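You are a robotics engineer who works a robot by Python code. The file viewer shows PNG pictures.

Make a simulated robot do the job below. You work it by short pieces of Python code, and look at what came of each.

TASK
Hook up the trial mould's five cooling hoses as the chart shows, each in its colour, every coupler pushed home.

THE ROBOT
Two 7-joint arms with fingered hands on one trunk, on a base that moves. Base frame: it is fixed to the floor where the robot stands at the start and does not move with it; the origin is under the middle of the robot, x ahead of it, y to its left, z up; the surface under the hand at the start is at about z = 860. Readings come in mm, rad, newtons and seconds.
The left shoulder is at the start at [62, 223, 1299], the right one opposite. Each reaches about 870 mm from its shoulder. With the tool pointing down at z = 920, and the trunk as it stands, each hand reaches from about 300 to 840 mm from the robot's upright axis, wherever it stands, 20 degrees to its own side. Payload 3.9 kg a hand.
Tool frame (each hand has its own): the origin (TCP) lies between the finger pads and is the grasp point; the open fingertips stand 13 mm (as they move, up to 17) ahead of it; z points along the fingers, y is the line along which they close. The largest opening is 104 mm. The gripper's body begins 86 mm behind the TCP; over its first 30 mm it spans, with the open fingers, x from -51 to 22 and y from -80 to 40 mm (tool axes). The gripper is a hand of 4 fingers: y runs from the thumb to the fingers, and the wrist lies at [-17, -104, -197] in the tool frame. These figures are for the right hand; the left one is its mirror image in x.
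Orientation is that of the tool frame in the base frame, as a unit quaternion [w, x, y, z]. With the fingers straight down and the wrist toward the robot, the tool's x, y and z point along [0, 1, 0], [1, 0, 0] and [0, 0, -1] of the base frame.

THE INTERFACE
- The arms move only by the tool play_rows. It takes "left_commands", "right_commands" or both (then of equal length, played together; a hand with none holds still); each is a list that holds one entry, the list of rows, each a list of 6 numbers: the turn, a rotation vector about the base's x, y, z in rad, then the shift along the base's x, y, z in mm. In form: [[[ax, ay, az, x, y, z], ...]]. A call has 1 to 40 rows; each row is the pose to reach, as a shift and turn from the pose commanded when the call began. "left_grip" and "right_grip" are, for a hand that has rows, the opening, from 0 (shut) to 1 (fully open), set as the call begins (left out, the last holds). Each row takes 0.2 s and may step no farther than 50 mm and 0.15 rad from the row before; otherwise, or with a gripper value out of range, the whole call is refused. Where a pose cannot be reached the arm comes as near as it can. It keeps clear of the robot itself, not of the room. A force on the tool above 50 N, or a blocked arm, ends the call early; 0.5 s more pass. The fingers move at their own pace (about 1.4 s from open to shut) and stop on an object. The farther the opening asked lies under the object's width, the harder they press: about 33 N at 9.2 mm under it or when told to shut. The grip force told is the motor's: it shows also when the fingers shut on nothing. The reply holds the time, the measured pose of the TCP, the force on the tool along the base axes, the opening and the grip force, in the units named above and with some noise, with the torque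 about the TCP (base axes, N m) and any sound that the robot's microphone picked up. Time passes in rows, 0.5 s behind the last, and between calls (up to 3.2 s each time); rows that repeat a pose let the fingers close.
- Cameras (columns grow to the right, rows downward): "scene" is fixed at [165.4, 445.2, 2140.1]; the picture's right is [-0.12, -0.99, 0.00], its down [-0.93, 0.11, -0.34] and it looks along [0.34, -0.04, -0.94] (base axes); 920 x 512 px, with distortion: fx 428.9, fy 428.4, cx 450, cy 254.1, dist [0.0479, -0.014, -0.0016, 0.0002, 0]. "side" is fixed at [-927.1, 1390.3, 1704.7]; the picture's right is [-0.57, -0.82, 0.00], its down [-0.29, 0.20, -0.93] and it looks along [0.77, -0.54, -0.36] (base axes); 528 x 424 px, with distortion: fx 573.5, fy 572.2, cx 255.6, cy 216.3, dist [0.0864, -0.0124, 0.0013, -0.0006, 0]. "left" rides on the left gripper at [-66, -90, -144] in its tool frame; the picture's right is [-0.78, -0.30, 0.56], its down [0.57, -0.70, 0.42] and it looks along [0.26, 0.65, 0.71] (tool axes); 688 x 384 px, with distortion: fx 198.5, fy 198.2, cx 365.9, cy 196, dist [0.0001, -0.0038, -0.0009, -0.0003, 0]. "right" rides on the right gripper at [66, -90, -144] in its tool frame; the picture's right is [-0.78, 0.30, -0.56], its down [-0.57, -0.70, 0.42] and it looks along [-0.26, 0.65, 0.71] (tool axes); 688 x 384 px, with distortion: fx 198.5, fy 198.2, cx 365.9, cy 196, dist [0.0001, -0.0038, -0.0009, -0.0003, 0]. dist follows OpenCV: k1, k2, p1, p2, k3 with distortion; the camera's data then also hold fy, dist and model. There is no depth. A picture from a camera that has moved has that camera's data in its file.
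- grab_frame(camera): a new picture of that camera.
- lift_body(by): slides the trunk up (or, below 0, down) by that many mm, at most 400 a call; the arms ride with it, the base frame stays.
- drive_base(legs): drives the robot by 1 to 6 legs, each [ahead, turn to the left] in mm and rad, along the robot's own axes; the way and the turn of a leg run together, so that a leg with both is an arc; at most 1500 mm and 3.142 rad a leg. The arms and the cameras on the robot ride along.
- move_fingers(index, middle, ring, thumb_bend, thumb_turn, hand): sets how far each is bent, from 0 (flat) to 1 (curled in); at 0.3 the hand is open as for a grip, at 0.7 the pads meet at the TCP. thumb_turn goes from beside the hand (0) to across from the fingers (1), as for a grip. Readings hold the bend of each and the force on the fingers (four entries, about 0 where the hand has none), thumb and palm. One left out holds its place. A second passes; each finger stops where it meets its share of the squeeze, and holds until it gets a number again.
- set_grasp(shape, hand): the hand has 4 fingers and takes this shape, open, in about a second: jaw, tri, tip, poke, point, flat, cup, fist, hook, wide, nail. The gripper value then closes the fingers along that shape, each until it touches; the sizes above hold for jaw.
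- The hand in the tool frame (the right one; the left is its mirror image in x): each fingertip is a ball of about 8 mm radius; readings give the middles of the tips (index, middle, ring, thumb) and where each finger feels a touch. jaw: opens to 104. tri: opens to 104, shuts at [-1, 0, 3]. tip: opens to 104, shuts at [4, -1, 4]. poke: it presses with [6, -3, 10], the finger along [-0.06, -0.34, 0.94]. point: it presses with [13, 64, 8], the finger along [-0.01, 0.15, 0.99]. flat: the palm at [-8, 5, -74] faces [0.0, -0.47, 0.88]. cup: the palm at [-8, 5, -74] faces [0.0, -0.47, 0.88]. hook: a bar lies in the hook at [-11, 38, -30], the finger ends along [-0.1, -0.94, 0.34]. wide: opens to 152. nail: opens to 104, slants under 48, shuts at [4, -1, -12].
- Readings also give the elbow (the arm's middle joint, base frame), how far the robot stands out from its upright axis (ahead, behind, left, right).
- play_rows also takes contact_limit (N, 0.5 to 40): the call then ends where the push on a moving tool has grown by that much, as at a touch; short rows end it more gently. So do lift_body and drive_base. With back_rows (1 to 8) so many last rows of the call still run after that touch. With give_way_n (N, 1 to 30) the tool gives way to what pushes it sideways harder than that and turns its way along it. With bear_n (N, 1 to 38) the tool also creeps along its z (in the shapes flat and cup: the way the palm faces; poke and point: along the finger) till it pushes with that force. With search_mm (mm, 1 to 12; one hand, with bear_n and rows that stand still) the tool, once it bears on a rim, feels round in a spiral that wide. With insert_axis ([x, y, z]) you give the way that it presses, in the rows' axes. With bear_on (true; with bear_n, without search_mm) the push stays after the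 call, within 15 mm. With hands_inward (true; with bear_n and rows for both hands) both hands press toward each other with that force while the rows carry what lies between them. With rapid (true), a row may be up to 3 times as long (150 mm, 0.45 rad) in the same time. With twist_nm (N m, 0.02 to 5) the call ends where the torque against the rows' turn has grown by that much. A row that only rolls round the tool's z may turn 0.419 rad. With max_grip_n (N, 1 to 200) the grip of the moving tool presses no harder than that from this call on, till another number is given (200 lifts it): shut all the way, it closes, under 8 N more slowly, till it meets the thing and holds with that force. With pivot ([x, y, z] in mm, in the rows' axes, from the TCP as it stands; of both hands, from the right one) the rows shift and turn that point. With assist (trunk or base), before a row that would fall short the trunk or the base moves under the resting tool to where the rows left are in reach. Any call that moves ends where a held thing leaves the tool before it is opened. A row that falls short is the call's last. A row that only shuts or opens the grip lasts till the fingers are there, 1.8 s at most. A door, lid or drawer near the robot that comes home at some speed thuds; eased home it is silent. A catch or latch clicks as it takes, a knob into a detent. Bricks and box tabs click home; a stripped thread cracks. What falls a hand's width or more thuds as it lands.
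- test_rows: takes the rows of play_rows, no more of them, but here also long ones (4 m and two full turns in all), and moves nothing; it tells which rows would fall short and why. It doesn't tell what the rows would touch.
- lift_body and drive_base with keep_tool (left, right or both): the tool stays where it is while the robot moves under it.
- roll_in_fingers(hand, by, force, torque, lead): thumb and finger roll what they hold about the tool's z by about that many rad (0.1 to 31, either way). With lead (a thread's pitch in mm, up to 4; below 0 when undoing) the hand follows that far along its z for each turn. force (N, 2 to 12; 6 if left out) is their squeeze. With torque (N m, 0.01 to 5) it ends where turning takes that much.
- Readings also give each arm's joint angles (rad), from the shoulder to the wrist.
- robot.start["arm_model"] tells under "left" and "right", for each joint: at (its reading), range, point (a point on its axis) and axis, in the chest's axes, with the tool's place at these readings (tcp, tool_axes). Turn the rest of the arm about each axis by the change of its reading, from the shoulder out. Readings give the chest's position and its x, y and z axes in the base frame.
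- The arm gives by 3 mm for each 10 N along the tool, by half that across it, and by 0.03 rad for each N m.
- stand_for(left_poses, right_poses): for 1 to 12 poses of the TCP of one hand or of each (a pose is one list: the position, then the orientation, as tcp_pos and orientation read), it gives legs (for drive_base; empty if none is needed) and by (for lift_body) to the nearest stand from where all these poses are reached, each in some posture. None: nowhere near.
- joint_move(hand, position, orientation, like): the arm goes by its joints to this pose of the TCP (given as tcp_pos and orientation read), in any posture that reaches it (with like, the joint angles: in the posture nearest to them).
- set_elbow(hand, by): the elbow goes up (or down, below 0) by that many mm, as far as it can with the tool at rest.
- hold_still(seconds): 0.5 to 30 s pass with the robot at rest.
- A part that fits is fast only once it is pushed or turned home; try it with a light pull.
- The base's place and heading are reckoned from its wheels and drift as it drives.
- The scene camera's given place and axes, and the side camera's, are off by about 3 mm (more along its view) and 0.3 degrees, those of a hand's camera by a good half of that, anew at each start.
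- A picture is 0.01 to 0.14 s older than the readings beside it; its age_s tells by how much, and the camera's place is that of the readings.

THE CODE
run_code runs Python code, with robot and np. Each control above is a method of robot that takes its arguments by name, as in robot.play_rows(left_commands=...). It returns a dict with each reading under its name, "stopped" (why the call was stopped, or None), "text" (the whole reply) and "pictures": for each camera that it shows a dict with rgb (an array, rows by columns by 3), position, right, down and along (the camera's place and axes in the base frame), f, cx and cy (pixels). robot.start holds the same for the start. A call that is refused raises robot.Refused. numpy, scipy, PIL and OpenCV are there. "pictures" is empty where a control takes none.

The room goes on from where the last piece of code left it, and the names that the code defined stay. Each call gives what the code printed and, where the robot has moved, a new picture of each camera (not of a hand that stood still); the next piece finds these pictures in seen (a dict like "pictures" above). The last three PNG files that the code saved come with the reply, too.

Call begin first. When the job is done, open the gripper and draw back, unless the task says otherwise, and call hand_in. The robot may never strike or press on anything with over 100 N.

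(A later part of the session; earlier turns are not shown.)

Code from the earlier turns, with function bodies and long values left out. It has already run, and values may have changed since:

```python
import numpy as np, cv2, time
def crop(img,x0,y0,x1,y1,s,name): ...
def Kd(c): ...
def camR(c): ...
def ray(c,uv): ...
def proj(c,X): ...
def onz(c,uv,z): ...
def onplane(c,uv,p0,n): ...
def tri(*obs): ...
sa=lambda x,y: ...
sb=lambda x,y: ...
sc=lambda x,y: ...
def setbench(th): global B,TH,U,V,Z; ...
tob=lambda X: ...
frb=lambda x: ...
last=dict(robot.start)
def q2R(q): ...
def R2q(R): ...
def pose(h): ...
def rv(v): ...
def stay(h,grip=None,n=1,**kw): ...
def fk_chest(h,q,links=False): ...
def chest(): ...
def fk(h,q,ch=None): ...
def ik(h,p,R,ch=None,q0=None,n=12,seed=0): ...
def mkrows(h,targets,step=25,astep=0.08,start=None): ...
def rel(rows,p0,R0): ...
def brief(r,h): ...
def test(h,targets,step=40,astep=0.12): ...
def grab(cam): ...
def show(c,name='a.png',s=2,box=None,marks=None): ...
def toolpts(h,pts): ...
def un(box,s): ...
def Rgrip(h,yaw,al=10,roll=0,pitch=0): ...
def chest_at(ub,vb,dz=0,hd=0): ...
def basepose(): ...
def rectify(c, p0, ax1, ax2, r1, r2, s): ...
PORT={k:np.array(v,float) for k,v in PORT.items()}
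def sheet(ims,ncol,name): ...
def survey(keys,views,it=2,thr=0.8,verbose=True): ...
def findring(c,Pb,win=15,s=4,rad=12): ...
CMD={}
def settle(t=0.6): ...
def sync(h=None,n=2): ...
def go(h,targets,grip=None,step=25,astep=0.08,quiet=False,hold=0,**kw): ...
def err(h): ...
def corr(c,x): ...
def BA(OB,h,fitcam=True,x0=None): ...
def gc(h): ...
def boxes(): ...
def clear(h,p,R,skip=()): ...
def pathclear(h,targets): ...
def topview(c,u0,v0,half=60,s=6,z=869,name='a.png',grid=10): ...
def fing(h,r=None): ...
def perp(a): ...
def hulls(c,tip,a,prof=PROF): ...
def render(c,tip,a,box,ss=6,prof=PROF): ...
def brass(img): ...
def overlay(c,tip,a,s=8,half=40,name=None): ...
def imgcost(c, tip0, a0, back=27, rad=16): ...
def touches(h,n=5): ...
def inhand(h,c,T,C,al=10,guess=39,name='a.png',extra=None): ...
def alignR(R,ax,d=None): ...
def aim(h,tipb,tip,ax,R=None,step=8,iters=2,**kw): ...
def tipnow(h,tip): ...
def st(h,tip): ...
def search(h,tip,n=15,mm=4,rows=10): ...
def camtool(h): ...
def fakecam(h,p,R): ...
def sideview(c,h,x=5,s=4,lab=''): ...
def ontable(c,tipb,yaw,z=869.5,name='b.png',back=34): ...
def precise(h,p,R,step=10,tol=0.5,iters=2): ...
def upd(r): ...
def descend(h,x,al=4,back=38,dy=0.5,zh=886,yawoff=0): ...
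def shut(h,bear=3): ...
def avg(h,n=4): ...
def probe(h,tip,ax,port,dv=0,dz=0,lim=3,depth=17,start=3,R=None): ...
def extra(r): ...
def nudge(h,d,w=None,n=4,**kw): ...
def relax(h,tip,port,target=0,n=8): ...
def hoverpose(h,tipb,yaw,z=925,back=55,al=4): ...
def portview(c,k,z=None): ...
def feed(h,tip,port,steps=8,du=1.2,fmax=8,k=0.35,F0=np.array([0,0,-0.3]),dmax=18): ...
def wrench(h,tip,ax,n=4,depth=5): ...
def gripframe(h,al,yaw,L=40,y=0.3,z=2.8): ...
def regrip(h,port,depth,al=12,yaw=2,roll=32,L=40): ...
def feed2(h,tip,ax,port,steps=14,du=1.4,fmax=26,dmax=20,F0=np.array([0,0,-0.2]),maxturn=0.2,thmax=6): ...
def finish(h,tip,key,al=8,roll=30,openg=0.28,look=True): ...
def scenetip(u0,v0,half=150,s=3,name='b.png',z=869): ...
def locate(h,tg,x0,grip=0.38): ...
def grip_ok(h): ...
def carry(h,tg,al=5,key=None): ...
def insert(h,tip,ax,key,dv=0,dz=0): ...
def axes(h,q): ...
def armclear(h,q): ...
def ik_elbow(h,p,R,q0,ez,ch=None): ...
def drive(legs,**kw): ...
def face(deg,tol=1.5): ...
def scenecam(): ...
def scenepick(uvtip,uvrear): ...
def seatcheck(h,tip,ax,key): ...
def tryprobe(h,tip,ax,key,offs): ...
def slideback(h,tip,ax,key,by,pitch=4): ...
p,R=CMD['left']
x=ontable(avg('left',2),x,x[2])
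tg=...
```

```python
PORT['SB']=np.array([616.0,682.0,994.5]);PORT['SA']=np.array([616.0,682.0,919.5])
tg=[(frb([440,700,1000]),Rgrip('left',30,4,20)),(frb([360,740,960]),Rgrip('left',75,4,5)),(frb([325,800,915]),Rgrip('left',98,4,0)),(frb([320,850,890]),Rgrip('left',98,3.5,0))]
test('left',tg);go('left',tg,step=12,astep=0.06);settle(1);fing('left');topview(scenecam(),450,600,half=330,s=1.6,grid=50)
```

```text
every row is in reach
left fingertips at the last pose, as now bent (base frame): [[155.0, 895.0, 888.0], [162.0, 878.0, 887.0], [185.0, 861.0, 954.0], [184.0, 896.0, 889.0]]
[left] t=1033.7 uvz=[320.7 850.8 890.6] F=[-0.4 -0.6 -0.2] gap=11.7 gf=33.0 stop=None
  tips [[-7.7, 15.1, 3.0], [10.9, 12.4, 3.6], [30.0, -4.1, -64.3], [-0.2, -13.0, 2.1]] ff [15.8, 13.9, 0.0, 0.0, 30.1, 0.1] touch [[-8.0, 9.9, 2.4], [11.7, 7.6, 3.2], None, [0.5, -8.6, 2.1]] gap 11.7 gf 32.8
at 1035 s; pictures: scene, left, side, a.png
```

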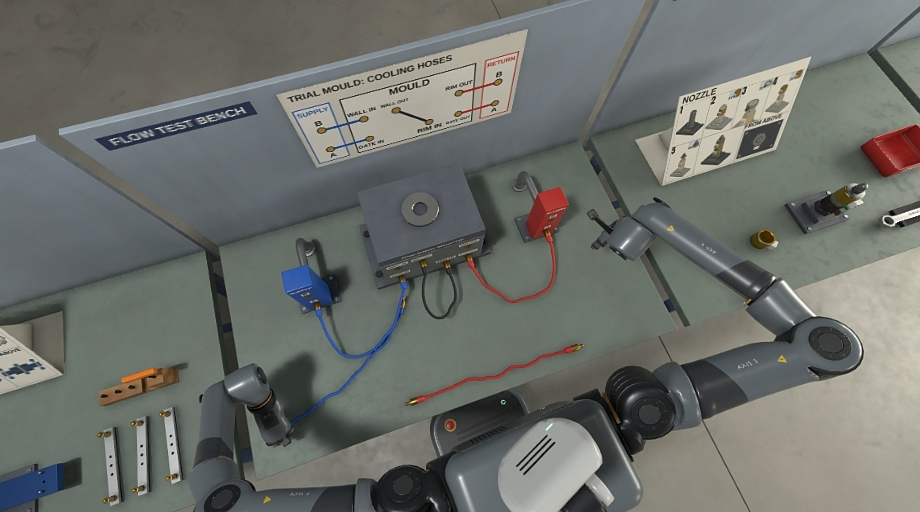

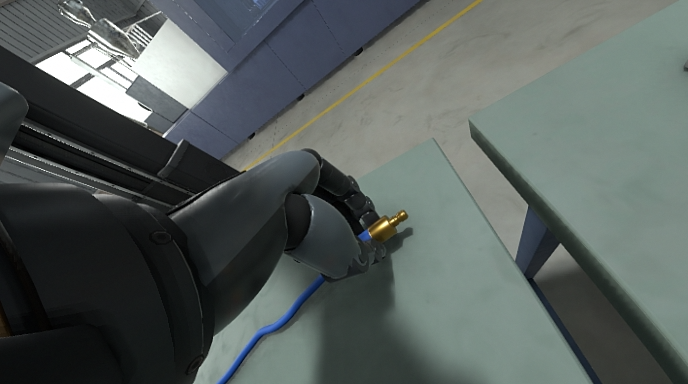

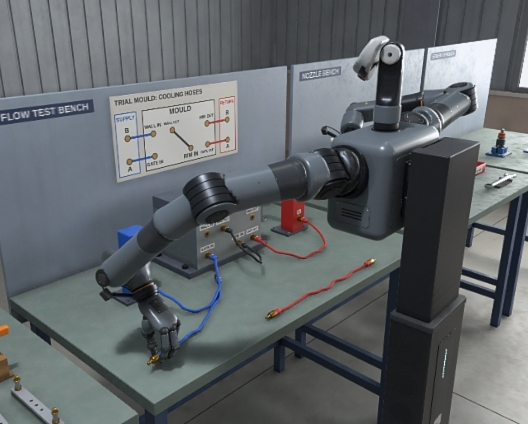

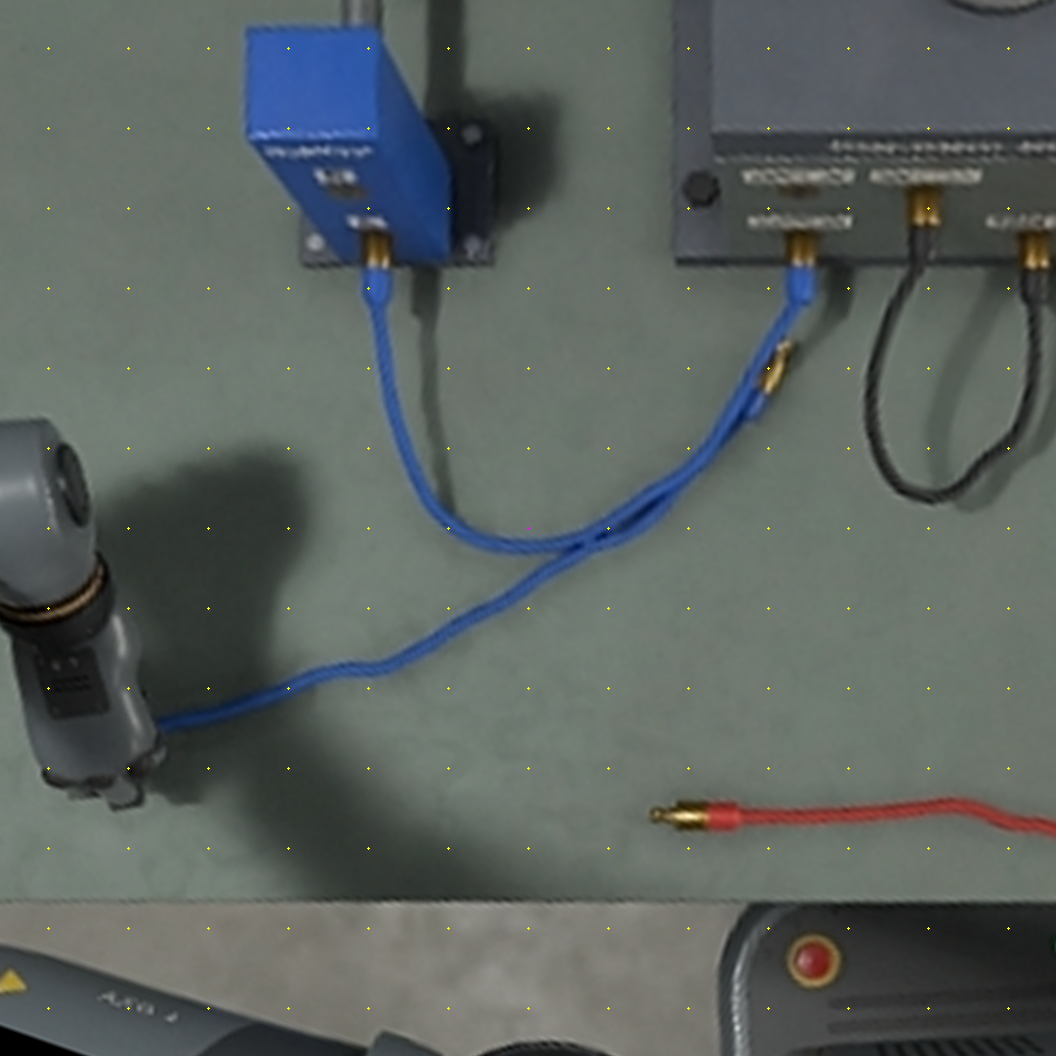

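```python
c=scenecam()
show(c,'a.png',s=3,box=(300,200,660,470))
topview(c,480,380,half=520,s=1.1,z=869,name='b.png',grid=100)
cs=grab('side'); show(cs,'c.png',s=2)
```

```text
at 1035 s; pictures: a.png, b.png, c.png
```

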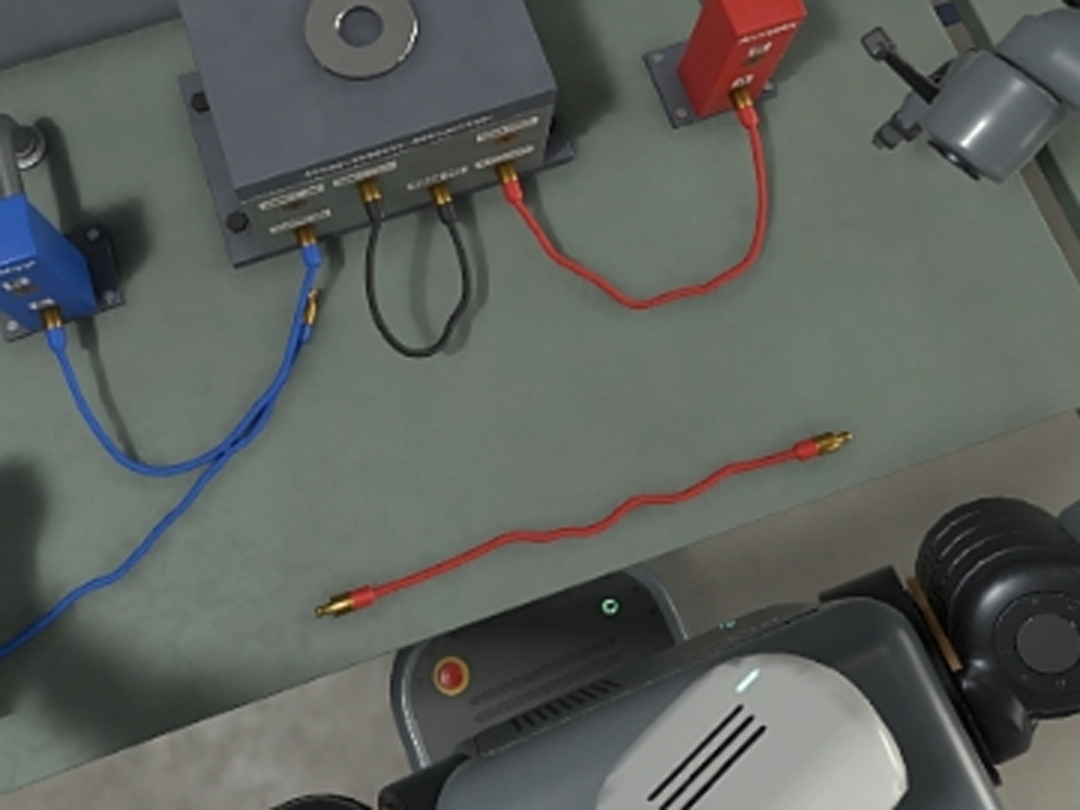

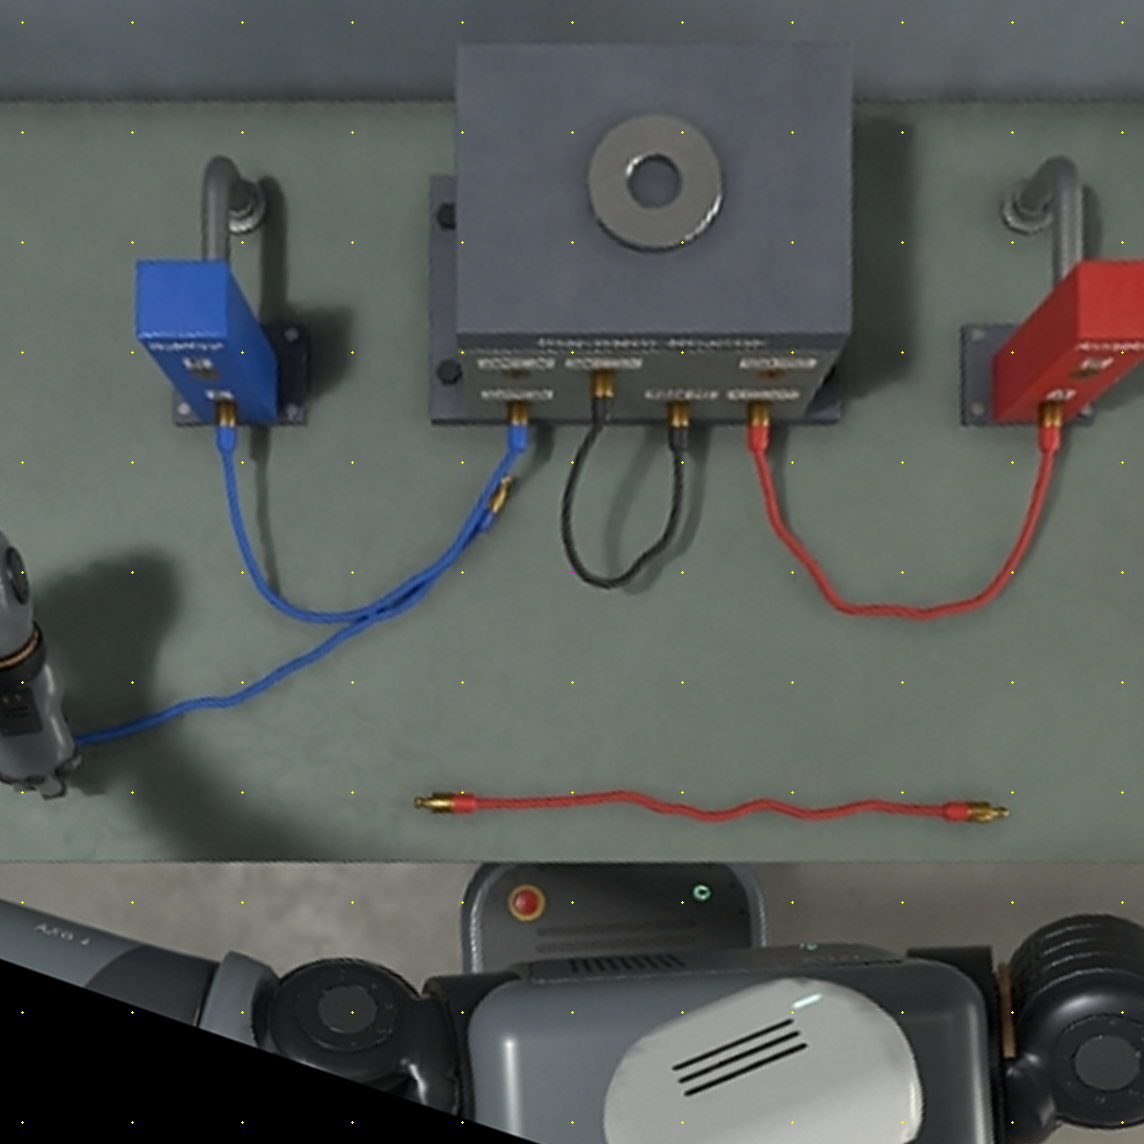

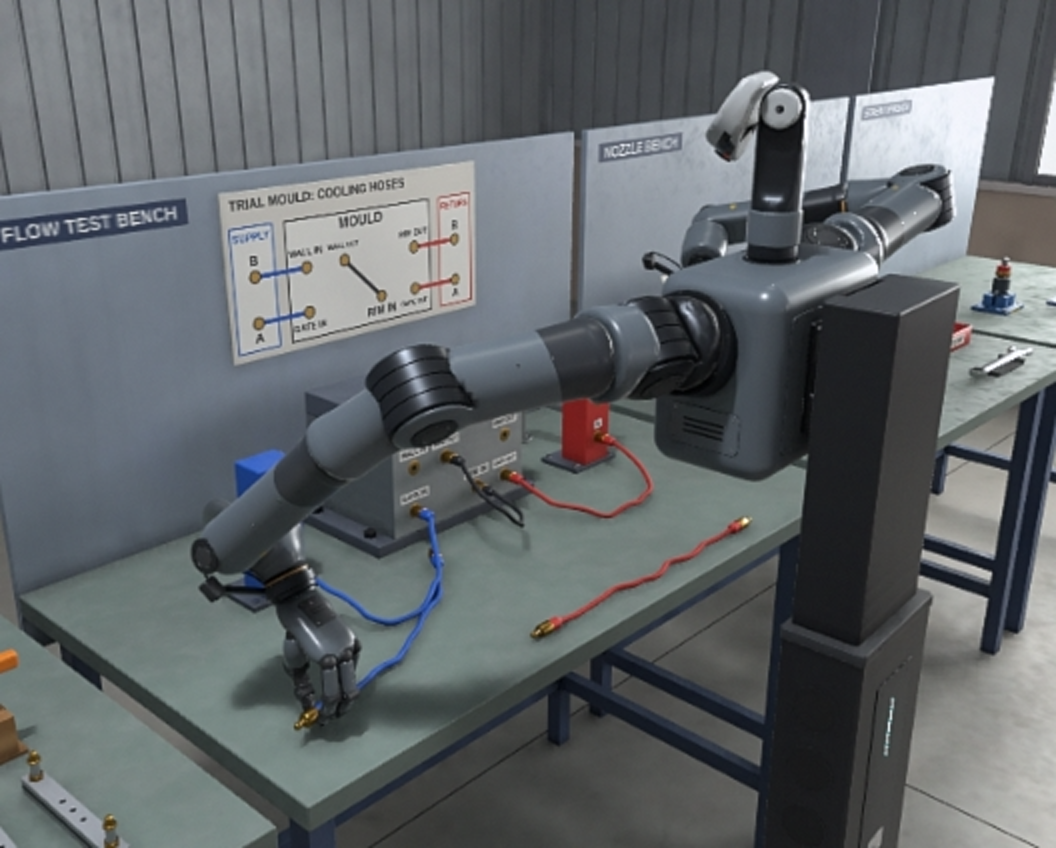

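```python
h='left'
sync(h); fing(h); print(last['left_joint angles'], tob(last['left_elbow']), [ (k,last[k]) for k in last if 'chest' in k or 'trunk' in k])
tg=[(frb([260,840,1000]),Rgrip(h,110,3.5,0)),(frb([260,830,1150]),Rgrip(h,110,3.5,0)),(frb([300,820,1280]),Rgrip(h,100,3.5,0))]
test(h,tg)
tg2=tg+[(frb([400,820,1320]),Rgrip(h,45,3.5,10)),(frb([470,780,1320]),Rgrip(h,0,3.5,20)),(frb([490,600,1200]),Rgrip(h,0,3.5,30)),(frb([512,426,999]),Rgrip(h,0,3.5,32))]
test(h,tg2)
```

```text
tips [[-7.7, 15.1, 3.0], [10.9, 12.4, 3.6], [30.0, -4.1, -64.3], [-0.2, -13.0, 2.1]] ff [15.9, 14.0, 0.1, 0.1, 30.1, 0.0] touch [[-7.7, 11.1, 3.8], [10.5, 8.1, 3.2], None, [0.3, -7.6, 3.3]] gap 11.7 gf 33.7
[0.82, 1.511, -1.59, 1.272, -1.333, 1.457, -0.04] [ 176.2  803.9 1317. ] [('trunk travel left (down, up)', [-770.0, 170.0]), ('chest position', [-28.0, 298.7, 1317.0]), ('chest axes', [[0.975, 0.2222, -0.0002], [-0.2222, 0.975, -0.0001], [0.0001, 0.0001, 1.0]])]
every row is in reach
left fingertips at the last pose, as now bent (base frame): [[139.0, 860.0, 1277.0], [147.0, 843.0, 1276.0], [171.0, 828.0, 1342.0], [168.0, 862.0, 1277.0]]
left hand would fall short: row 39, 40 (row 39: joint 1, 2 at its end (1 is at the shoulder); short by 28.0 mm and 0.0 rad; another posture of the arm reaches the last pose; with assist the robot looks for a place from which the rows are in reach)
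left fingertips at the last pose, as now bent (base frame): [[438.0, 518.0, 988.0], [419.0, 513.0, 988.0], [393.0, 529.0, 1054.0], [434.0, 494.0, 1003.0]]
at 1036 s; pictures: scene, side
```

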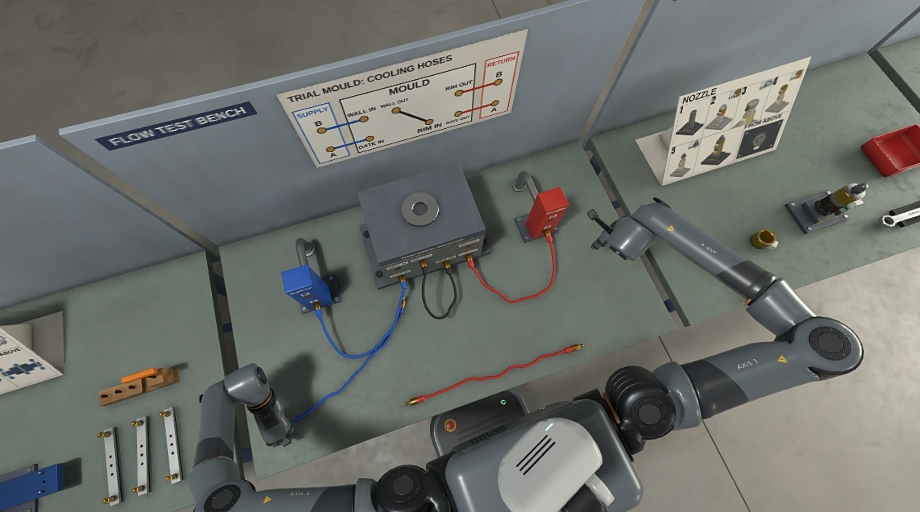

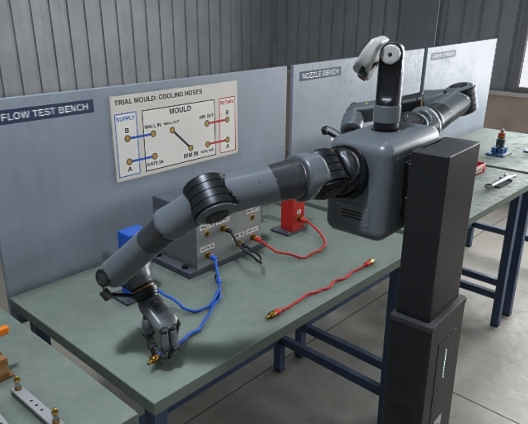

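```python
r=go(h,tg[:2],step=10,astep=0.05,contact_limit=None) if False else go(h,tg[:2],step=10,astep=0.05)
settle(1.0);fing(h);print(tob(last['left_mean force']))
c=scenecam()
topview(c,480,600,half=330,s=1.6,z=869,name='b.png',grid=100)
cs=grab('side'); show(cs,'c.png',s=3,box=(30,60,330,400))
```

```text
[left] t=1041.9 uvz=[ 257.7  828.8 1149.5] F=[ 0.2 -0.4 -1.3] gap=11.5 gf=33.2 stop=None
  tips [[-7.7, 15.1, 3.0], [10.9, 12.4, 3.6], [30.0, -4.1, -64.3], [-0.2, -13.0, 2.1]] ff [15.7, 13.8, 0.1, 0.0, 29.9, 0.0] touch [[-7.1, 9.9, 3.0], [11.3, 8.1, 2.7], None, [-0.4, -7.5, 3.1]] gap 11.5 gf 33.4
[-0.  -0.  -0.4]
at 1043 s; pictures: scene, left, side, b.png, c.png
```

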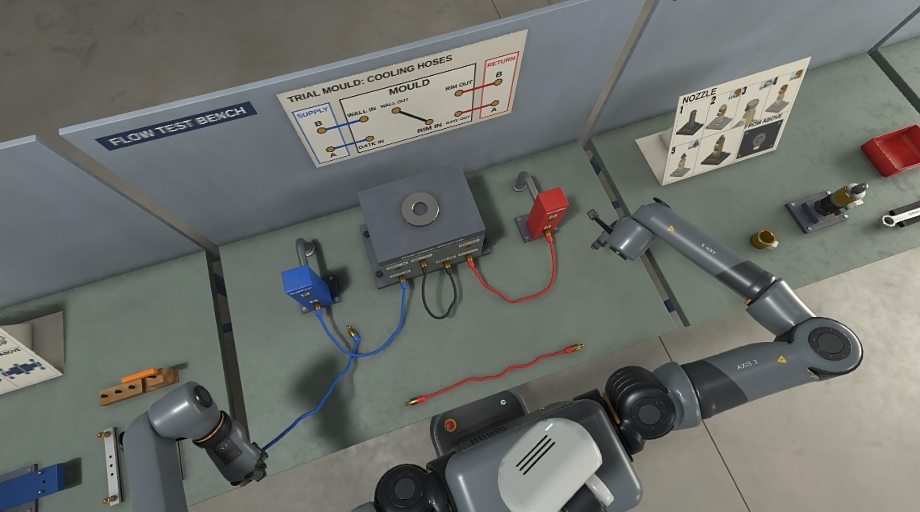

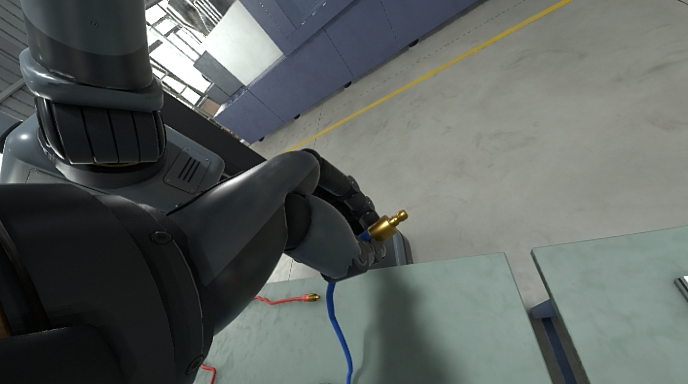

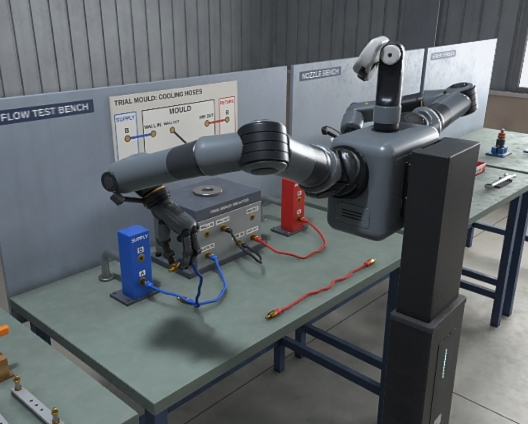

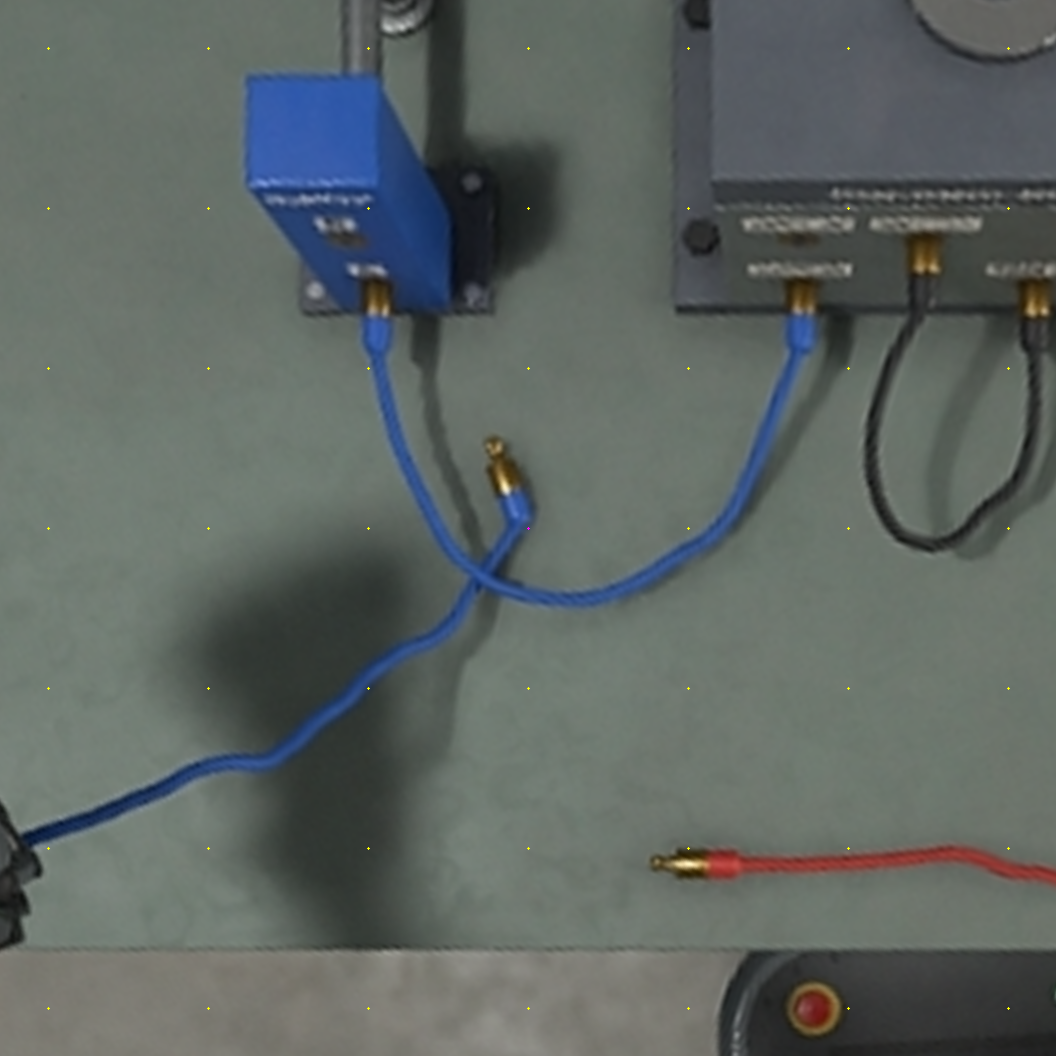

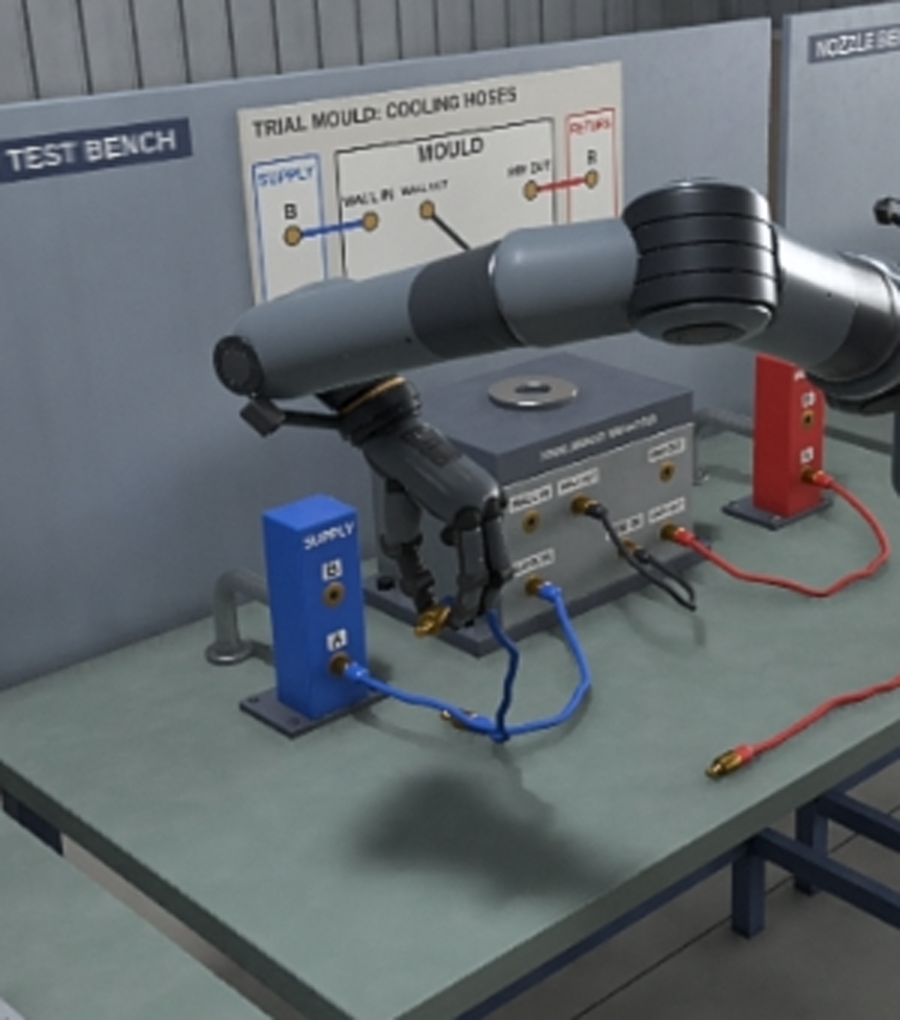

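```python
tg=[(frb([230,820,1200]),Rgrip(h,115,3.5,0)),(frb([230,820,1270]),Rgrip(h,115,3.5,0))]
r=test(h,tg)
if 'every row' in r['text']:
    r=go(h,tg,step=6,astep=0.05)
settle(1.0);fing(h);print(tob(last['left_mean force']))
c=scenecam()
topview(c,480,600,half=330,s=1.6,z=869,name='b.png',grid=100)
cs=grab('side'); show(cs,'c.png',s=3,box=(30,60,330,400))
```

```text
every row is in reach
left fingertips at the last pose, as now bent (base frame): [[72.0, 845.0, 1268.0], [84.0, 831.0, 1266.0], [111.0, 822.0, 1333.0], [99.0, 855.0, 1268.0]]
[left] t=1047.9 uvz=[ 228.1  818.  1269.2] F=[ 0.7  0.4 -0.6] gap=11.5 gf=33.3 stop=None
  tips [[-7.7, 15.1, 3.0], [10.9, 12.4, 3.6], [30.0, -4.1, -64.3], [-0.2, -13.0, 2.1]] ff [15.7, 13.8, 0.0, 0.0, 29.9, 0.0] touch [[-8.2, 10.0, 3.1], [11.0, 7.9, 2.7], None, [0.0, -7.7, 2.3]] gap 11.5 gf 33.3
[-0.3 -0.  -0.6]
at 1049 s; pictures: scene, left, side, b.png, c.png
```

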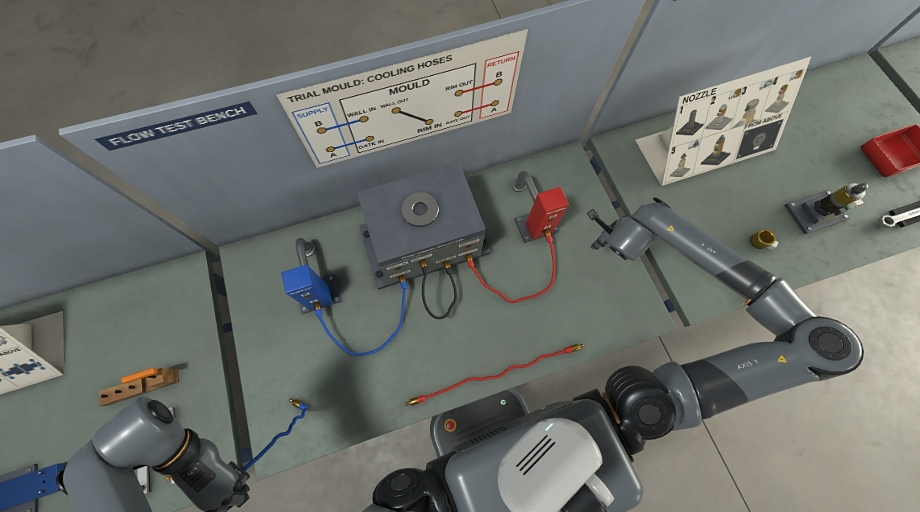

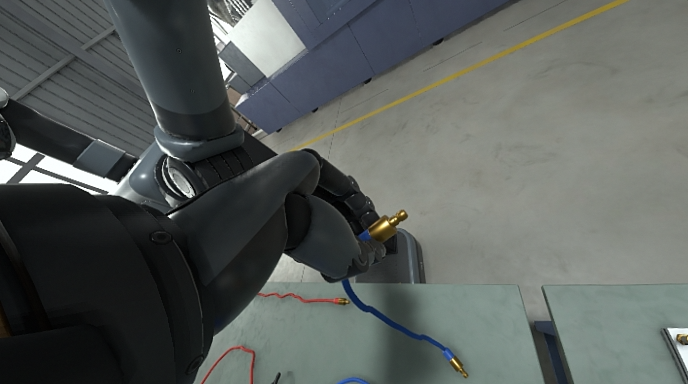

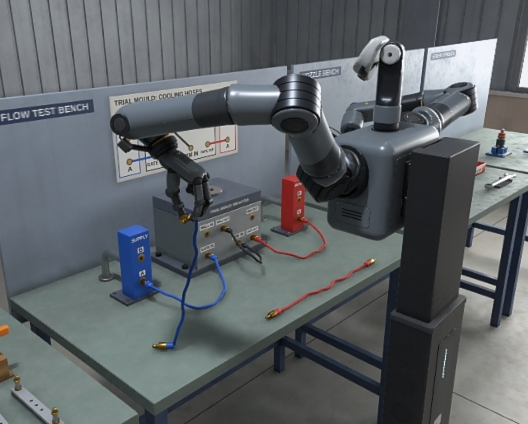

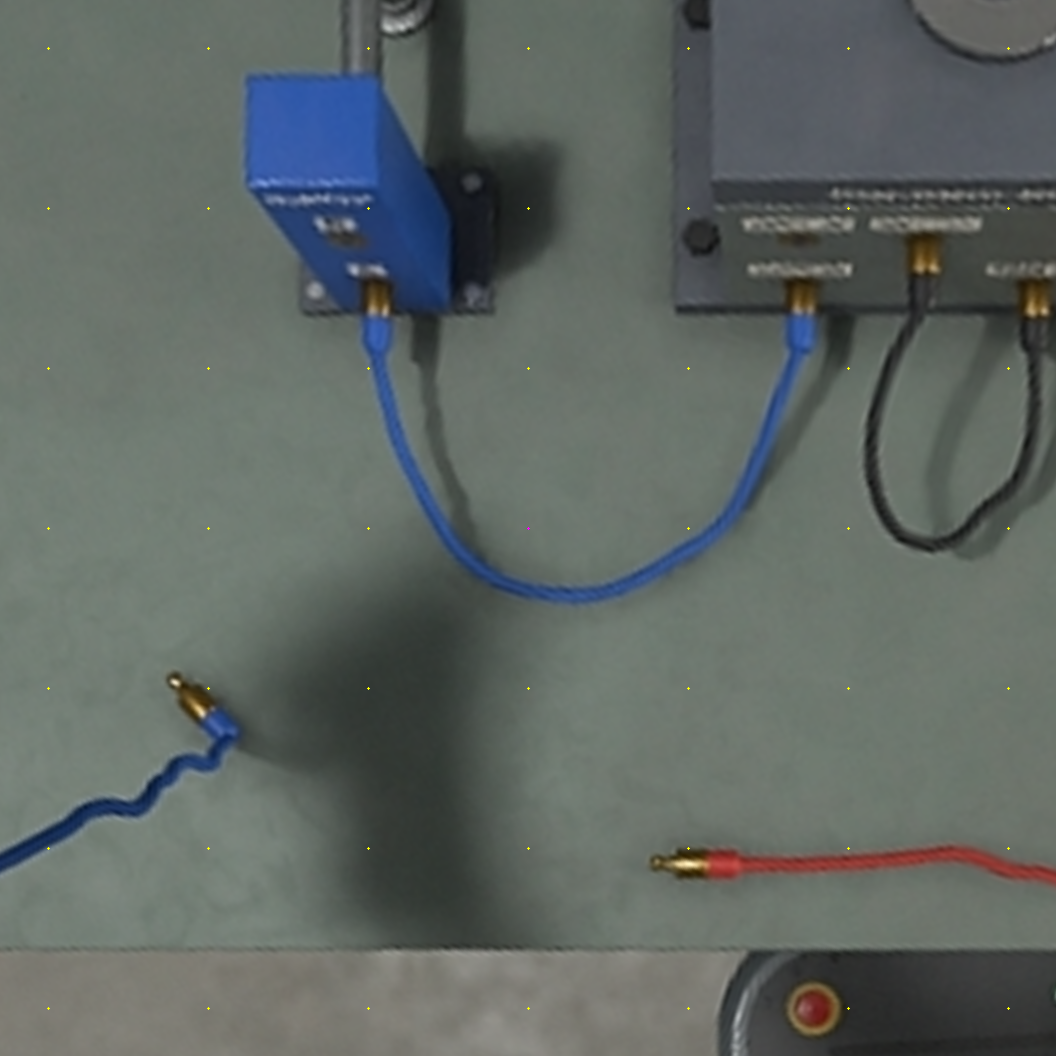

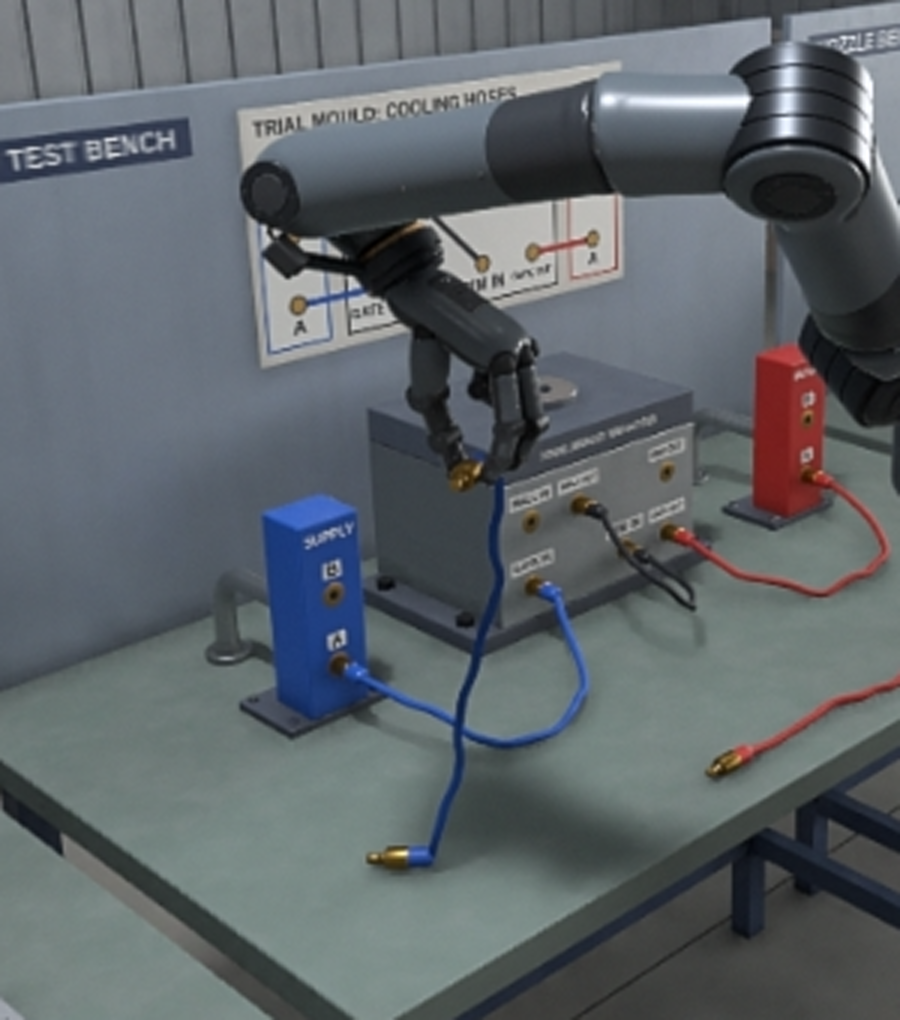

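```python
import types
fs=[k for k,v in globals().items() if isinstance(v,types.FunctionType) and v.__module__ in (None,'__main__',go.__module__)]
print(fs)
print(last['left_joint angles'],[j['range'] for j in robot.start['arm_model']['left']['joints']] if 'joints' in robot.start['arm_model']['left'] else robot.start['arm_model']['left'])
tg=[(frb([360,720,1240]),Rgrip(h,60,3.5,10)),(frb([460,580,1150]),Rgrip(h,10,3.5,25)),(frb([512,426,999]),Rgrip(h,0,3.5,32)),(frb([592,426,999]),Rgrip(h,0,3.5,32))]
r=test(h,tg)
```

```text
['crop', 'Kd', 'camR', 'ray', 'proj', 'onz', 'onplane', 'tri', 'sa', 'sb', 'sc', 'setbench', 'tob', 'frb', 'upd', 'q2R', 'R2q', 'pose', 'rv', 'stay', 'fk_chest', 'chest', 'fk', 'ik', 'mkrows', 'rel', 'brief', 'go', 'test', 'grab', 'show', 'toolpts', 'un', 'f', 'Rgrip', 'chest_at', 'basepose', 'rectify', 'sheet', 'findring', 'survey', 'settle', 'sync', 'err', 'corr', 'BA', 'gc', 'boxes', 'clear', 'pathclear', 'topview', 'fing', 'perp', 'hulls', 'render', 'brass', 'overlay', 'imgcost', 'touches', 'inhand', 'alignR', 'aim', 'tipnow', 'st', 'search', 'camtool', 'fakecam', 'sideview', 'ontable', 'precise', 'descend', 'shut', 'avg', 'probe', 'extra', 'nudge', 'feed', 'relax', 'hoverpose', 'portview', 'wrench', 'gripframe', 'regrip', 'feed2', 'finish', 'scenetip', 'scenepick', 'locate', 'grip_ok', 'carry', 'insert', 'axes', 'armclear', 'ik_elbow', 'drive', 'face', 'scenecam', 'seatcheck', 'tryprobe', 'slideback']
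[0.59, 2.468, -0.946, 1.745, -0.887, 2.014, -0.01] {'at': [-0.4105, 1.19799, 1.20532, 2.20714, 1.58895, -1.7668, 0.22881], 'range': [[-1.15192, 2.96706], [-0.40143, 2.56563], [-2.56563, 2.56563], [0.03491, 2.51327], [-2.86234, 2.86234], [-2.00713, 2.00713], [-3.00197, 3.00197]], 'point': [[69.8, 153.3, 0.1], [61.6, 222.3, 1.7], [40.1, 301.8, -25.6], [8.2, 499.2, -69.1], [83.6, 503.9, 15.0], [244.4, 512.3, 192.7], [277.5, 512.3, 148.7]], 'axis': [[0.0, -0.9553, -0.2957], [0.917, 0.118, -0.3811], [0.2486, -0.9161, 0.3146], [0.7449, -0.0268, -0.6666], [-0.6457, 0.2226, -0.7305], [-0.1815, -0.9739, -0.1364], [-0.6018, 0.0003, 0.7987]], 'slides': [False, False, False, False, False, False, False], 'tcp': [348.8, 495.4, -3.9], 'tool_axes': [[0.0003, 1.0, -0.0001], [1.0, -0.0003, 0.0], [0.0, -0.0001, -1.0]]}
left hand would fall short: row 21, 22, 23, 24, 25, 26 (row 21: joint 1, 2 at its end (1 is at the shoulder); short by 26.0 mm and 0.017 rad; another posture of the arm reaches the last pose; with assist the robot looks for a place from which the rows are in reach)
left fingertips at the last pose, as now bent (base frame): [[518.0, 534.0, 989.0], [500.0, 528.0, 989.0], [473.0, 545.0, 1055.0], [514.0, 509.0, 1005.0]]
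at 1049 s; pictures: scene, side
```

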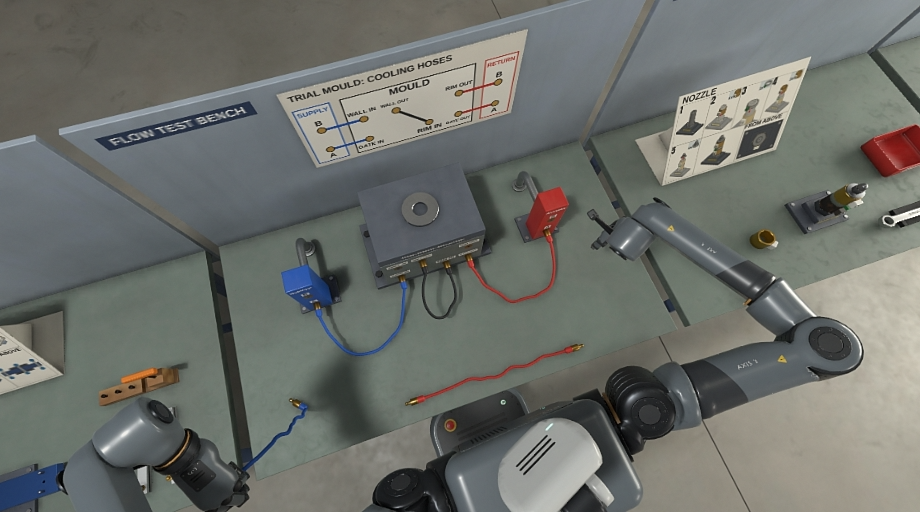

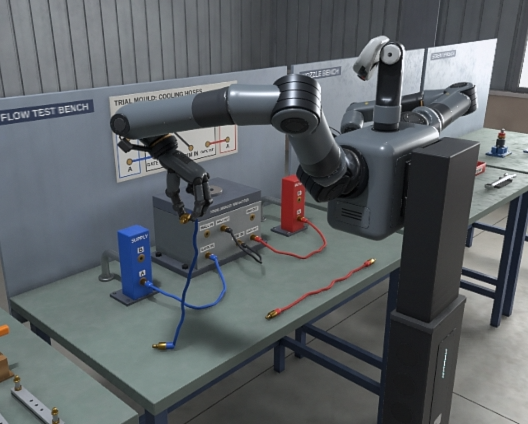

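```python
tg=[(frb([330,740,1200]),Rgrip(h,75,3.5,5)),(frb([400,650,1120]),Rgrip(h,45,3.5,15))]
r=test(h,tg)
if 'every row' in r['text'] and pathclear(h,tg)>20:
    r=go(h,tg,step=10,astep=0.05)
settle(1.0);fing(h);print(last['left_joint angles'],tob(last['left_elbow']))
tg=[(frb([470,540,1060]),Rgrip(h,10,3.5,25)),(frb([512,426,999]),Rgrip(h,0,3.5,32)),(frb([592,426,999]),Rgrip(h,0,3.5,32))]
r=test(h,tg)
for m,q,e in ik(h,frb([560,426,999]),Rgrip(h,0,3.5,32),q0=np.array(last['left_joint angles'])): print(round(m,2),q.round(2),tob(e).round(),armclear(h,q))
```

```text
every row is in reach
left fingertips at the last pose, as now bent (base frame): [[278.0, 724.0, 1114.0], [269.0, 707.0, 1113.0], [255.0, 689.0, 1182.0], [296.0, 702.0, 1122.0]]
min clearance ((200.4, 'tipT', 'sup'), [400.0, 650.0, 1120.0])
[left] t=1055.8 uvz=[ 400.1  649.5 1120.4] F=[0.  0.  0.8] gap=11.4 gf=32.6 stop=None
  tips [[-7.7, 15.1, 3.0], [10.9, 12.4, 3.6], [30.0, -4.1, -64.3], [-0.2, -13.0, 2.1]] ff [15.9, 13.5, 0.1, 0.0, 29.7, 0.1] touch [[-8.0, 10.4, 3.1], [11.2, 8.5, 2.5], None, [0.5, -8.6, 3.9]] gap 11.4 gf 32.9
[-0.478, 2.36, 0.286, 2.002, -1.161, 1.384, -0.314] [ 151.8  734.3 1500.3]
left hand would fall short: row 7, 8, 9, 10, 11, 12, 13 (row 7: joint 1, 2 at its end (1 is at the shoulder); short by 9.0 mm and 0.017 rad; another posture of the arm reaches the last pose; with assist the robot looks for a place from which the rows are in reach)
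left fingertips at the last pose, as now bent (base frame): [[516.0, 532.0, 988.0], [498.0, 526.0, 988.0], [472.0, 543.0, 1054.0], [512.0, 507.0, 1003.0]]
0.76 [ 1.4  1.  -1.6  1.6 -1.6  1.2 -0.7] [ 334.  693. 1342.] (106.9, 'hub', 'mould')
0.2 [ 2.   0.8 -2.2  1.9  1.8 -0.8  2.8] [ 345.  618. 1461.] (119.2, 'hub', 'mould')
0.17 [ 0.7  0.7 -0.8  1.9  0.9 -1.8  2.6] [ 276.  674. 1155.] (119.2, 'hub', 'mould')
0.0 [ 0.4 -0.4 -0.   1.6 -0.4 -2.   1.6] [ 216.  416. 1082.] (115.2, 'hub', 'mould')
0.0 [ 0.4 -0.4  0.3  1.8  2.5  2.  -1.9] [ 211.  416. 1079.] (119.2, 'hub', 'mould')
at 1057 s; pictures: scene, left, side
```

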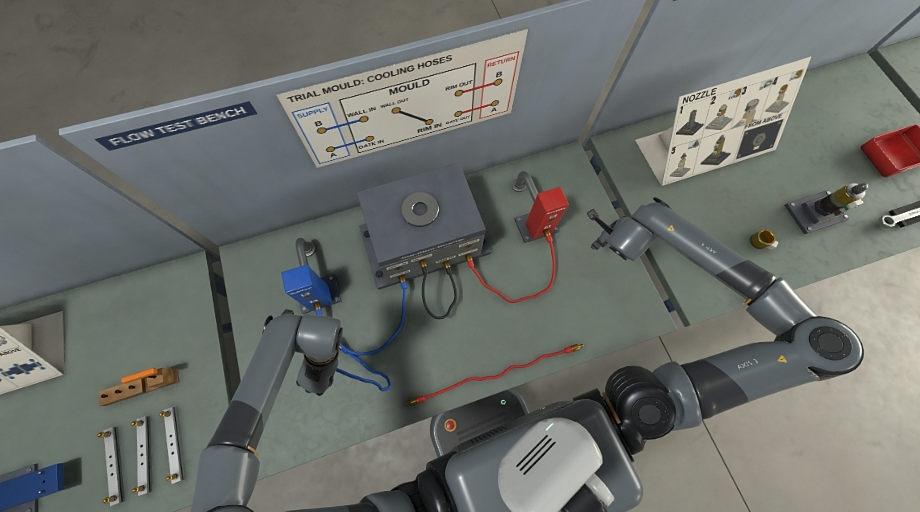

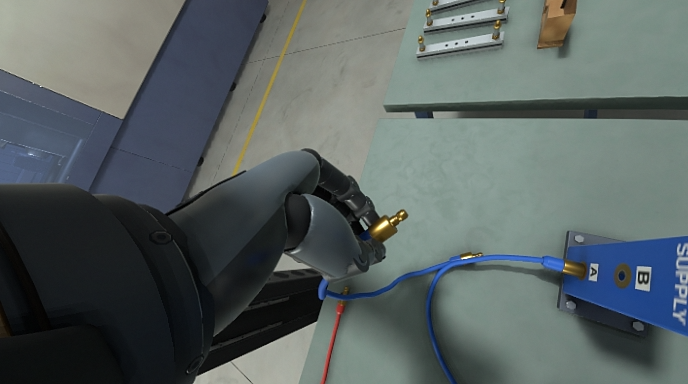

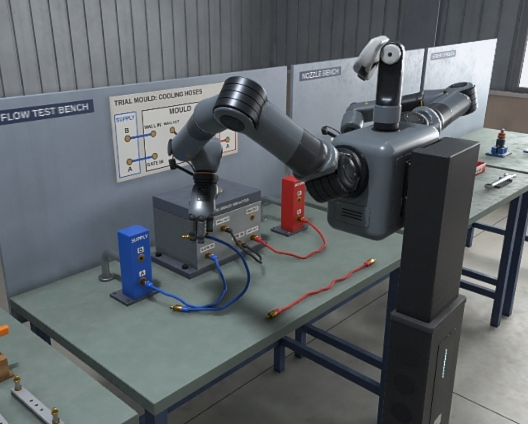

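```python
r=upd(robot.set_elbow(hand='left',by=-170));CMD[h]=None;print(last['left_joint angles'],tob(last['left_elbow']),extra(r));settle();fing(h)
tg=[(frb([470,540,1060]),Rgrip(h,10,3.5,25)),(frb([512,426,999]),Rgrip(h,0,3.5,32)),(frb([592,426,999]),Rgrip(h,0,3.5,32))]
r=test(h,tg)
c=avg(h,2)
topview(c,430,650,half=230,s=2,z=869,name='a.png',grid=50)
c=scenecam()
topview(c,480,600,half=330,s=1.6,z=869,name='b.png',grid=100)
cs=grab('side'); show(cs,'c.png',s=4,box=(80,180,300,380))
```

```text
[-1.143, 2.128, 1.051, 1.955, -1.405, 1.627, -0.239] [ 142.3  776.8 1437.1] ['left hand out of reach, approached as far as the arm can: row 1']
  tips [[-7.9, 13.4, 2.5], [10.9, 12.4, 3.6], [30.0, -4.1, -64.3], [1.1, -12.6, 2.4]] ff [15.6, 15.0, 0.0, 0.0, 30.6, 0.1] touch [[-8.4, 10.0, 3.6], [11.2, 7.8, 3.2], None, [1.0, -7.8, 2.4]] gap 11.2 gf 33.2
left hand would fall short: row 7, 8, 9, 10, 11, 12, 13 (row 7: joint 1, 2 at its end (1 is at the shoulder); short by 10.0 mm and 0.017 rad; another posture of the arm reaches the last pose; with assist the robot looks for a place from which the rows are in reach)
left fingertips at the last pose, as now bent (base frame): [[518.0, 532.0, 988.0], [499.0, 527.0, 988.0], [473.0, 543.0, 1054.0], [513.0, 508.0, 1003.0]]
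at 1059 s; pictures: scene, side, a.png, b.png, c.png
```

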